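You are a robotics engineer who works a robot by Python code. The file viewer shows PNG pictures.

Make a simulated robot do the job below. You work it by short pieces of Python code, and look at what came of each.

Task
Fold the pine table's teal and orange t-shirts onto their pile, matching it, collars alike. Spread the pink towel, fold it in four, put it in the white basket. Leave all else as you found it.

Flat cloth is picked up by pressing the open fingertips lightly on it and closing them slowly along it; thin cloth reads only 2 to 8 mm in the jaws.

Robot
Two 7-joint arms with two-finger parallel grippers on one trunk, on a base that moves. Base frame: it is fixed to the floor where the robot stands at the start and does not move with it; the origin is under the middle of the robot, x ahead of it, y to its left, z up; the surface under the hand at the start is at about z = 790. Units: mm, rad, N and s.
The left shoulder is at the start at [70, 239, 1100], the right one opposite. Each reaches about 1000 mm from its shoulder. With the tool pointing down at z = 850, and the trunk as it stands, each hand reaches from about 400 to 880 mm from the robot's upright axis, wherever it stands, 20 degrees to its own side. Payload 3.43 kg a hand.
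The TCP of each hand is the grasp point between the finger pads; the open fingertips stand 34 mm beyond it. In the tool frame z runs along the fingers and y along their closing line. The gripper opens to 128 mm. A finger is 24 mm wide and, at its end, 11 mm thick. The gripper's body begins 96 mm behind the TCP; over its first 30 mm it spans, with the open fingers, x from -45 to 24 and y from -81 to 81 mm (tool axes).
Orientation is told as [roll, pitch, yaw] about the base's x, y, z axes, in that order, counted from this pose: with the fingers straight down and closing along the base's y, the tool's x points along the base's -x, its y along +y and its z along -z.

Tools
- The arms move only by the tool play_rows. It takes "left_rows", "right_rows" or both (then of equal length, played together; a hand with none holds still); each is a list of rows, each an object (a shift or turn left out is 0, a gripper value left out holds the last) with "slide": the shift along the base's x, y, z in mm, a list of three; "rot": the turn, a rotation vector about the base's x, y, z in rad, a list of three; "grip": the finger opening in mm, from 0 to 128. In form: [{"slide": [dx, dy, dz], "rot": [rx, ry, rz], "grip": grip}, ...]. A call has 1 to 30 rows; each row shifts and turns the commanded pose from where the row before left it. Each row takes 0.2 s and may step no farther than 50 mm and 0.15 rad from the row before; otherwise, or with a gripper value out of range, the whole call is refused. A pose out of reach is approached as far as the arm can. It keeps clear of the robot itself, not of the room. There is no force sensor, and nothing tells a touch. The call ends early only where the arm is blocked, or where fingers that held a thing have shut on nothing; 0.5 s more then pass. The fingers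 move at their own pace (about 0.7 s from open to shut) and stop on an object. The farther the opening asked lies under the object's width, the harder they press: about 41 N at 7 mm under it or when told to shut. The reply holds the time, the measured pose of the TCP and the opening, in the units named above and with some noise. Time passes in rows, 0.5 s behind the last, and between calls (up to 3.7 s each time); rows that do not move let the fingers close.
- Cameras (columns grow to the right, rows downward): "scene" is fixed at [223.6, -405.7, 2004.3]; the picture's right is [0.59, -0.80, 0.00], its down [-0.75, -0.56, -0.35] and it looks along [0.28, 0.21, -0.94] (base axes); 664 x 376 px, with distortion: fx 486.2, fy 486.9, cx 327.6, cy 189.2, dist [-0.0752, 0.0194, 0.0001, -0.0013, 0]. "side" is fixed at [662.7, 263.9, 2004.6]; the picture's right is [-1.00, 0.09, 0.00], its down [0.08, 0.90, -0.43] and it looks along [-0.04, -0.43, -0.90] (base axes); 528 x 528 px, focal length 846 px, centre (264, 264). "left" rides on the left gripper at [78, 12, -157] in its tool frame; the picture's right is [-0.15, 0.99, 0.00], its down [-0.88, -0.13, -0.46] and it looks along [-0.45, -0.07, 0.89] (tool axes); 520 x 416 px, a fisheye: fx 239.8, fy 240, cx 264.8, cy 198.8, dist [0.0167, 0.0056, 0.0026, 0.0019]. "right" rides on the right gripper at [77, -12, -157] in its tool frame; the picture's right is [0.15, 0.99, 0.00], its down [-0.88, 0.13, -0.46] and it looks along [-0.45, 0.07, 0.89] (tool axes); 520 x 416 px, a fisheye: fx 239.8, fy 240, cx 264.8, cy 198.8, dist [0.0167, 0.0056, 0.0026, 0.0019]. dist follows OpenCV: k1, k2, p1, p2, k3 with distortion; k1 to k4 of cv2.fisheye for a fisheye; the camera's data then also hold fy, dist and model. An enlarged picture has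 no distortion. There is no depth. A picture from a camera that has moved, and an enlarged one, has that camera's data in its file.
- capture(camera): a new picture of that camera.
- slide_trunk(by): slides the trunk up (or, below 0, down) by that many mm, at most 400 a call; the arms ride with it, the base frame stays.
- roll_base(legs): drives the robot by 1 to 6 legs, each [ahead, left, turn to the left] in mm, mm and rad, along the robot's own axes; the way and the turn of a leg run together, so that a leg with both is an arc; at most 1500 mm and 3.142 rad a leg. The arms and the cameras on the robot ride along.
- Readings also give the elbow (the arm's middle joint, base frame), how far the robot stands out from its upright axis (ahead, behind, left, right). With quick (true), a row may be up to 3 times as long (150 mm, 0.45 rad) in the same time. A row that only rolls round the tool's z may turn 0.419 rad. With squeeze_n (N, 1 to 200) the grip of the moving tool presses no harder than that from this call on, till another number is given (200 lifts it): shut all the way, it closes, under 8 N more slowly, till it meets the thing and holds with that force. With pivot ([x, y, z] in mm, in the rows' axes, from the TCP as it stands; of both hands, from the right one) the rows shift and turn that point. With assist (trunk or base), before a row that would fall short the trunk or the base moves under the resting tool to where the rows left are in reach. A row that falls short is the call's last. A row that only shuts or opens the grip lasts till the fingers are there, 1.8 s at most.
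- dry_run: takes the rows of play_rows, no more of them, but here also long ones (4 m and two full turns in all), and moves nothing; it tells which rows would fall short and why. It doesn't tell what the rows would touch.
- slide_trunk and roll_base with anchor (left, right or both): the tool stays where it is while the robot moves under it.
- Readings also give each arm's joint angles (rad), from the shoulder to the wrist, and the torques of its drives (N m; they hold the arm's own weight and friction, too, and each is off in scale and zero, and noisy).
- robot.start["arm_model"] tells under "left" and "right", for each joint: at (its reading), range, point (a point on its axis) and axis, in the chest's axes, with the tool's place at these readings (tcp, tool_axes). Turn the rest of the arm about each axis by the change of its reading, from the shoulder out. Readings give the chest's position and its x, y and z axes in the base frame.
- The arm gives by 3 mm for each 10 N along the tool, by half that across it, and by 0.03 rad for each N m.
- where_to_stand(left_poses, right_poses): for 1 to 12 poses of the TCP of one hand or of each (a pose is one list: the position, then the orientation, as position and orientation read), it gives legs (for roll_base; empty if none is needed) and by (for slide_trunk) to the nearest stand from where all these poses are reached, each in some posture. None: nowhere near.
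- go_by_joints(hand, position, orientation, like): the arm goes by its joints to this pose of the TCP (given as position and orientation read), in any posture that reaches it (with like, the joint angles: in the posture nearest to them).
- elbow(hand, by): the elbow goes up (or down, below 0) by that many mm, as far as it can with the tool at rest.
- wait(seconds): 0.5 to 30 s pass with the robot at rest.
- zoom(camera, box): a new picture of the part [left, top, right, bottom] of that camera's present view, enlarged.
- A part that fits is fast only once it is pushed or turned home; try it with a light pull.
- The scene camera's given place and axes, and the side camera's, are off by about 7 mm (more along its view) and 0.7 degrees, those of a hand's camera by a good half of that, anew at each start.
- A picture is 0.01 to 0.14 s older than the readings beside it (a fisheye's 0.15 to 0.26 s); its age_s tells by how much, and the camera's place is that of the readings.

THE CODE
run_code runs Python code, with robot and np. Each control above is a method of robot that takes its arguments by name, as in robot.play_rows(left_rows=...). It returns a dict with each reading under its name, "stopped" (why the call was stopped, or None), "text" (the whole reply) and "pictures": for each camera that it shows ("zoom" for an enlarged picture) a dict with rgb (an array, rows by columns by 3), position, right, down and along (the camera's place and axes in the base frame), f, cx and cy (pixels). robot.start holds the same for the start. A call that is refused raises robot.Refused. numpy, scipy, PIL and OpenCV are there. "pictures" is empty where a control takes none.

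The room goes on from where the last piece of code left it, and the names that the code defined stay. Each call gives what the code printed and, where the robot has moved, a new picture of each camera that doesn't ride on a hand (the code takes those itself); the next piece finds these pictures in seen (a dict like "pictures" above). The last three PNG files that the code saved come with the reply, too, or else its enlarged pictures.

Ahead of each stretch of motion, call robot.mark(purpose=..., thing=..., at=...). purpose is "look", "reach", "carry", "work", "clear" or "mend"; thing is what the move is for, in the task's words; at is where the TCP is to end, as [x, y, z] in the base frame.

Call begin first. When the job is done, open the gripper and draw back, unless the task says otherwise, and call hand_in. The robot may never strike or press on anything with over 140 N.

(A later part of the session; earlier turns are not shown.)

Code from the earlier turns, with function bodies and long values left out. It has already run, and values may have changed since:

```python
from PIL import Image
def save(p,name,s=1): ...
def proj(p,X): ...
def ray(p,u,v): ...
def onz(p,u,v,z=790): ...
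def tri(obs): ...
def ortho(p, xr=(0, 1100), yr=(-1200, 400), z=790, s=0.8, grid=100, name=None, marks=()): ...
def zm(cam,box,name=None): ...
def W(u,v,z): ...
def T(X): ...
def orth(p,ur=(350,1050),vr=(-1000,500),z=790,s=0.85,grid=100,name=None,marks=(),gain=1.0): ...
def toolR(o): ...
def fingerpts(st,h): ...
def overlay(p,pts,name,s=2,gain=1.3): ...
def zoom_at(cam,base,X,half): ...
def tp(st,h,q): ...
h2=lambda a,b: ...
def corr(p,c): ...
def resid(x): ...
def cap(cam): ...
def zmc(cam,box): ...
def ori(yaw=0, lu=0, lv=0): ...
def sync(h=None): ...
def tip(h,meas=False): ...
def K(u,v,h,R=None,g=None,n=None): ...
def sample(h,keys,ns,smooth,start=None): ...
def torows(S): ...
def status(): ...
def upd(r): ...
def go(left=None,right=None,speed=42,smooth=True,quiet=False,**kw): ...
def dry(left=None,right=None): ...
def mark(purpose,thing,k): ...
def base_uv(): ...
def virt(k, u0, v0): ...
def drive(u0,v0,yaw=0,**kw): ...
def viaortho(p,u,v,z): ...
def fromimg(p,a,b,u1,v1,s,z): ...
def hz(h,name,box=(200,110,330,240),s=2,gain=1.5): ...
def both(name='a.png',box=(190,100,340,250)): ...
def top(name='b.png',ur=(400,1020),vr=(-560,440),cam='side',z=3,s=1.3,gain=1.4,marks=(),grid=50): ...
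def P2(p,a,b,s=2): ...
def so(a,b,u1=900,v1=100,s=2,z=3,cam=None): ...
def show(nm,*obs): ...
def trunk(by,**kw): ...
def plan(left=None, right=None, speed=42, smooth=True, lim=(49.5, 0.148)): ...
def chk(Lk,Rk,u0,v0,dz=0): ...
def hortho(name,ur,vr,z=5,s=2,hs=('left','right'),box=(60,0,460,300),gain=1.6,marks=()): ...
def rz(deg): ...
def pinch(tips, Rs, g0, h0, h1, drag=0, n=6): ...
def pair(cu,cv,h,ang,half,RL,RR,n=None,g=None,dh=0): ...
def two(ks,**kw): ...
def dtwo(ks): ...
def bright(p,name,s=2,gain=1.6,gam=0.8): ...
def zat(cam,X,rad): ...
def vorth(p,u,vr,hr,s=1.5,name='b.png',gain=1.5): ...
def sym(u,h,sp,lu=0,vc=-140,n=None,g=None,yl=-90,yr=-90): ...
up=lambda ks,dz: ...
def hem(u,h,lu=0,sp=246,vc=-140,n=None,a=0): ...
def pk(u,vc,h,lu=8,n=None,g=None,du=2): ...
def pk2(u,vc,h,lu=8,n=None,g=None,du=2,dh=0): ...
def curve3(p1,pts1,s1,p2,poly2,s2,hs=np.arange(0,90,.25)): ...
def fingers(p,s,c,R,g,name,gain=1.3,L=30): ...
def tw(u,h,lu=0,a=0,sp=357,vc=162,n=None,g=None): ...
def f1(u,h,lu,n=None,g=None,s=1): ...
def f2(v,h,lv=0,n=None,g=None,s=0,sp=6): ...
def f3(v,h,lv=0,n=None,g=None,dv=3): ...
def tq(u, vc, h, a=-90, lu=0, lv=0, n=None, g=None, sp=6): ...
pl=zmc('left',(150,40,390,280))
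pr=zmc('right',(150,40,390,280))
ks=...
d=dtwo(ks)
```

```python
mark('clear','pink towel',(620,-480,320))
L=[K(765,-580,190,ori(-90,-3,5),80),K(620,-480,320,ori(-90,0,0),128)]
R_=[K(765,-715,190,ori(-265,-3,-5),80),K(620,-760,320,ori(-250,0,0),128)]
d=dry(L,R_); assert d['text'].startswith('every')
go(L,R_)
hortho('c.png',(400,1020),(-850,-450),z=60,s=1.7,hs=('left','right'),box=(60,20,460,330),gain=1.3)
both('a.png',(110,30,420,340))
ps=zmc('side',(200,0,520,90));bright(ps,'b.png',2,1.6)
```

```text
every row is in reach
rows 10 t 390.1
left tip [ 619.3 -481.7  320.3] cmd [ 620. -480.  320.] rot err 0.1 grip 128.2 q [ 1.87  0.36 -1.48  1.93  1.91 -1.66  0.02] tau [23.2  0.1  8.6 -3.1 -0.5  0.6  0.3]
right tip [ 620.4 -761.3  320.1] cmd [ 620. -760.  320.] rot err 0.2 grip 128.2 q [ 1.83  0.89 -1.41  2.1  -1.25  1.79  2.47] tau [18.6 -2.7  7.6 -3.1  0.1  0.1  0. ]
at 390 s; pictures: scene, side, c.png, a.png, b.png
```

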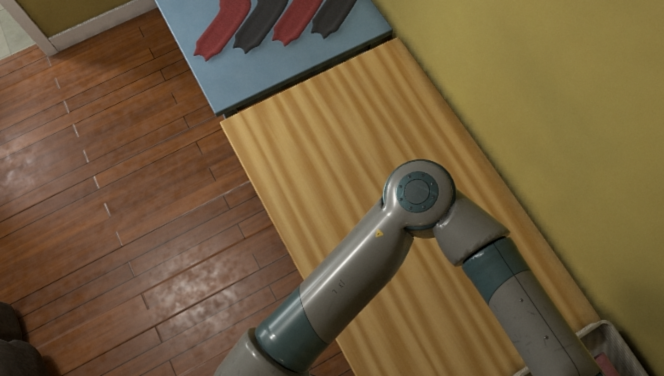

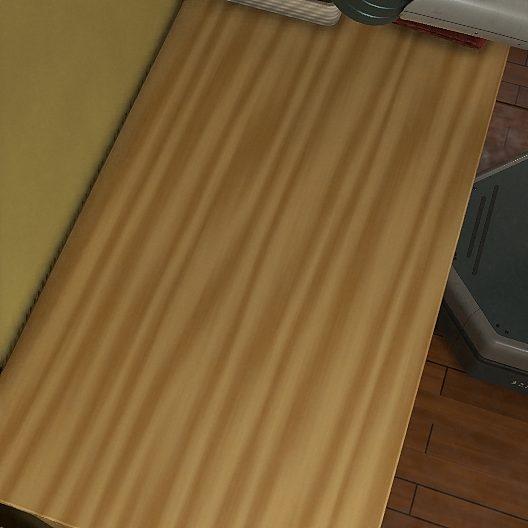

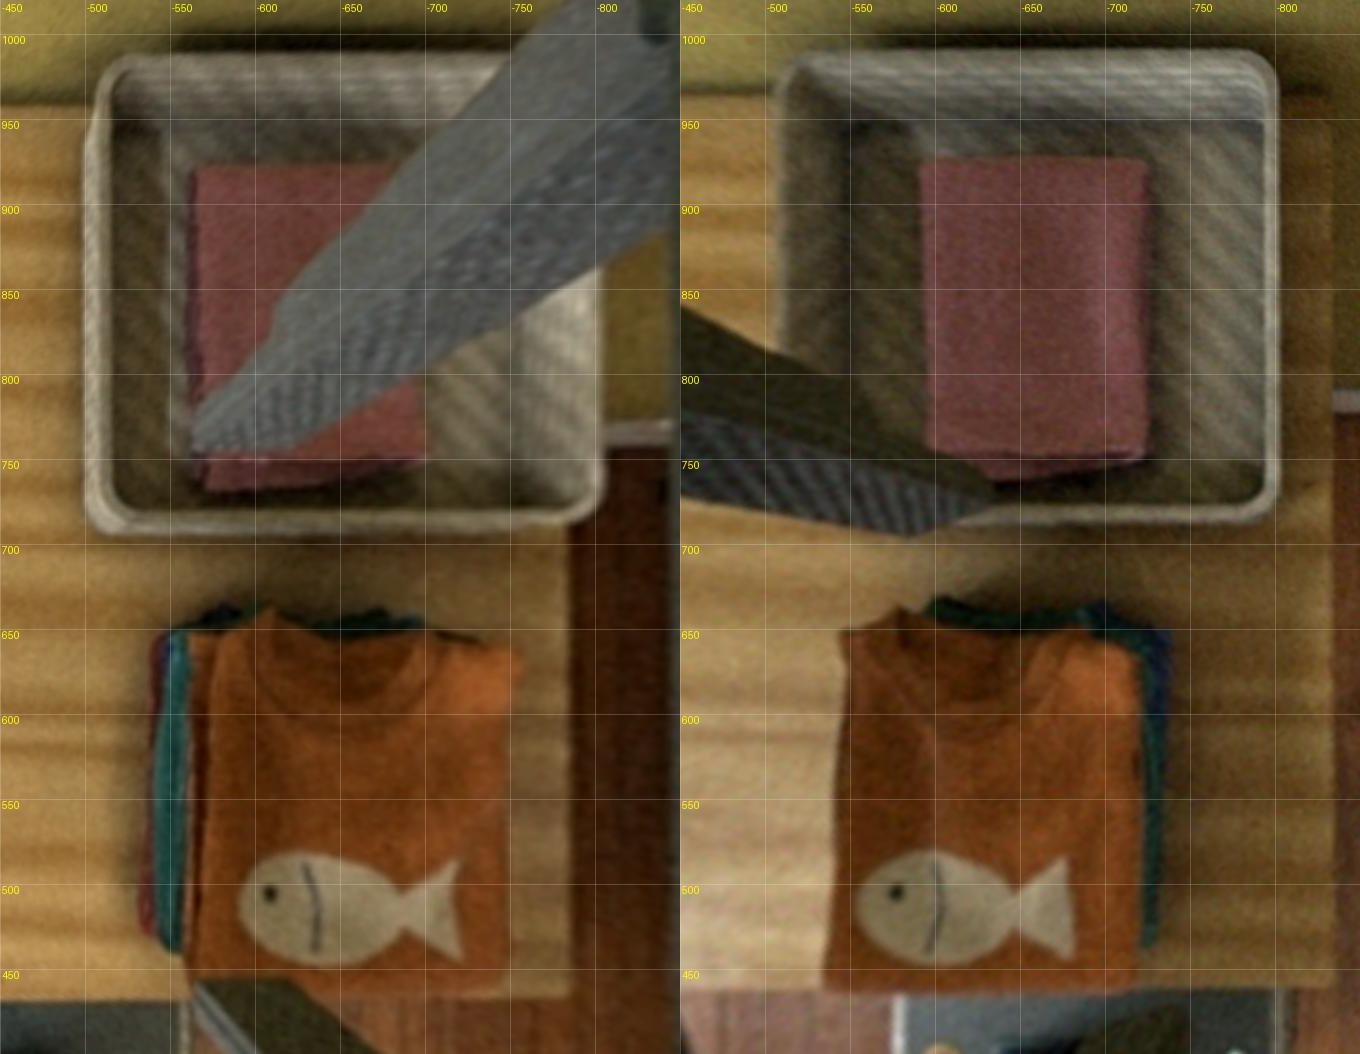

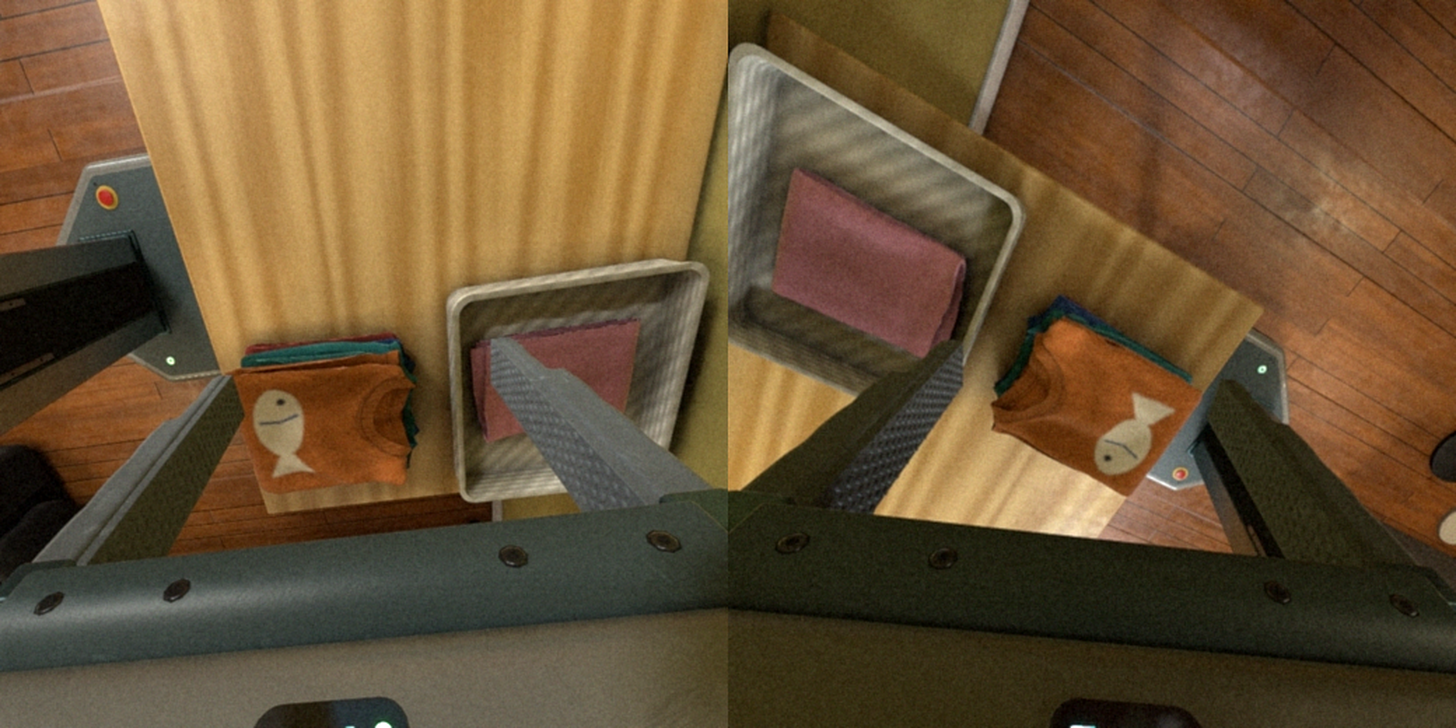

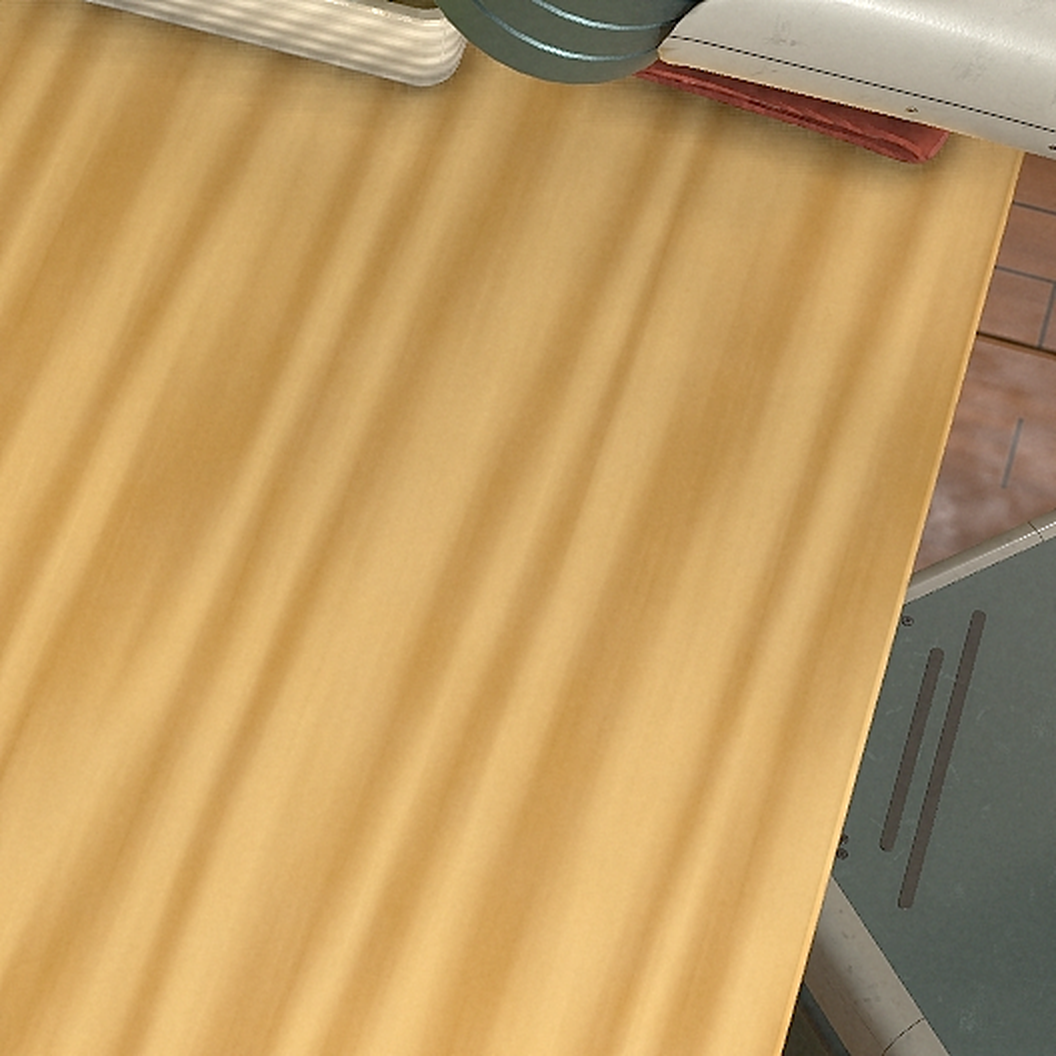

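```python
a=robot.start['pictures']['scene']['rgb'];b=cap('scene')['rgb']
c=robot.start['pictures']['side']['rgb'];d=cap('side')['rgb']
r1=np.hstack([a[0:110,160:420],b[0:110,160:420]]);r2=np.hstack([c[0:70,215:475],d[0:70,215:475]]);r3=np.hstack([a[296:376,404:664],b[296:376,404:664]])
Image.fromarray(np.clip(np.vstack([r1,r2,r3])*1.4,0,255).astype(np.uint8)).resize((1456,728),Image.LANCZOS).save('a.png')
```

```text
at 390 s; pictures: a.png
```

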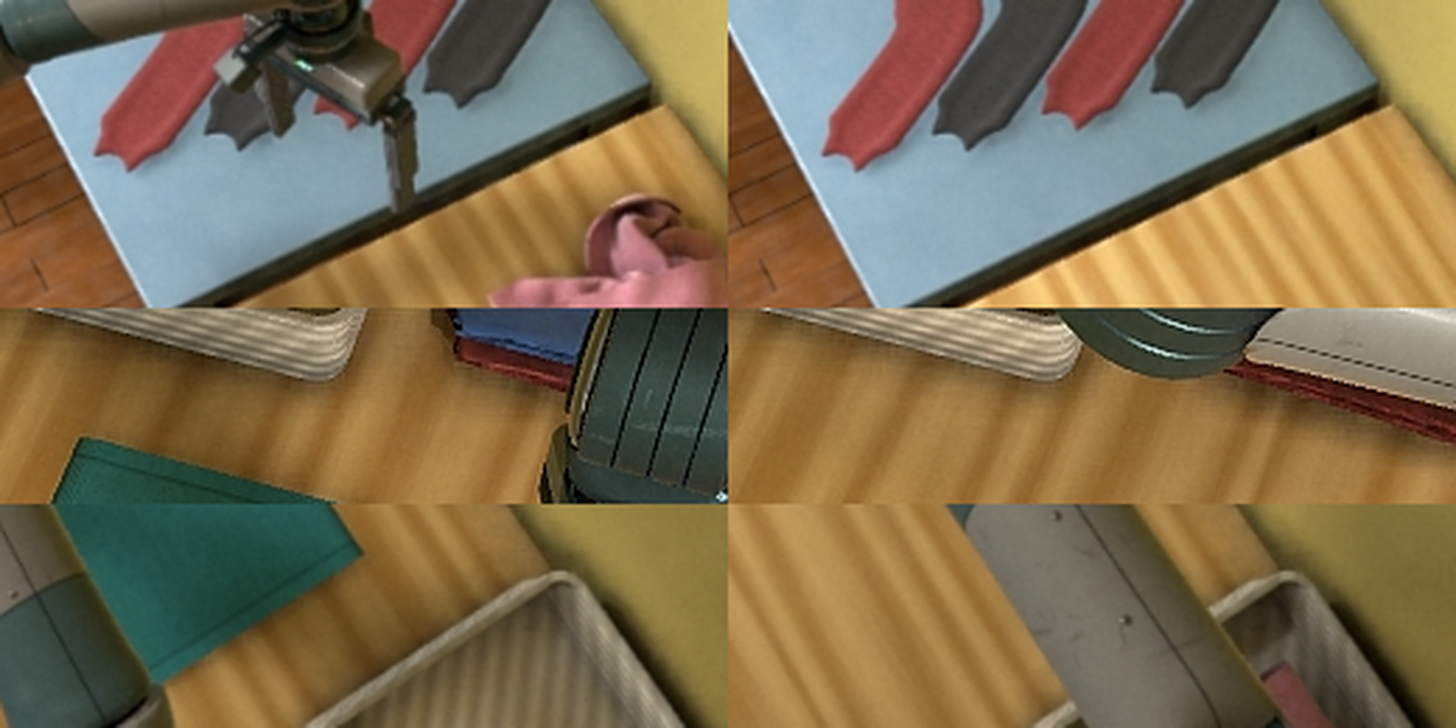

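Request:
hand_in()

```text
Handed in.
```

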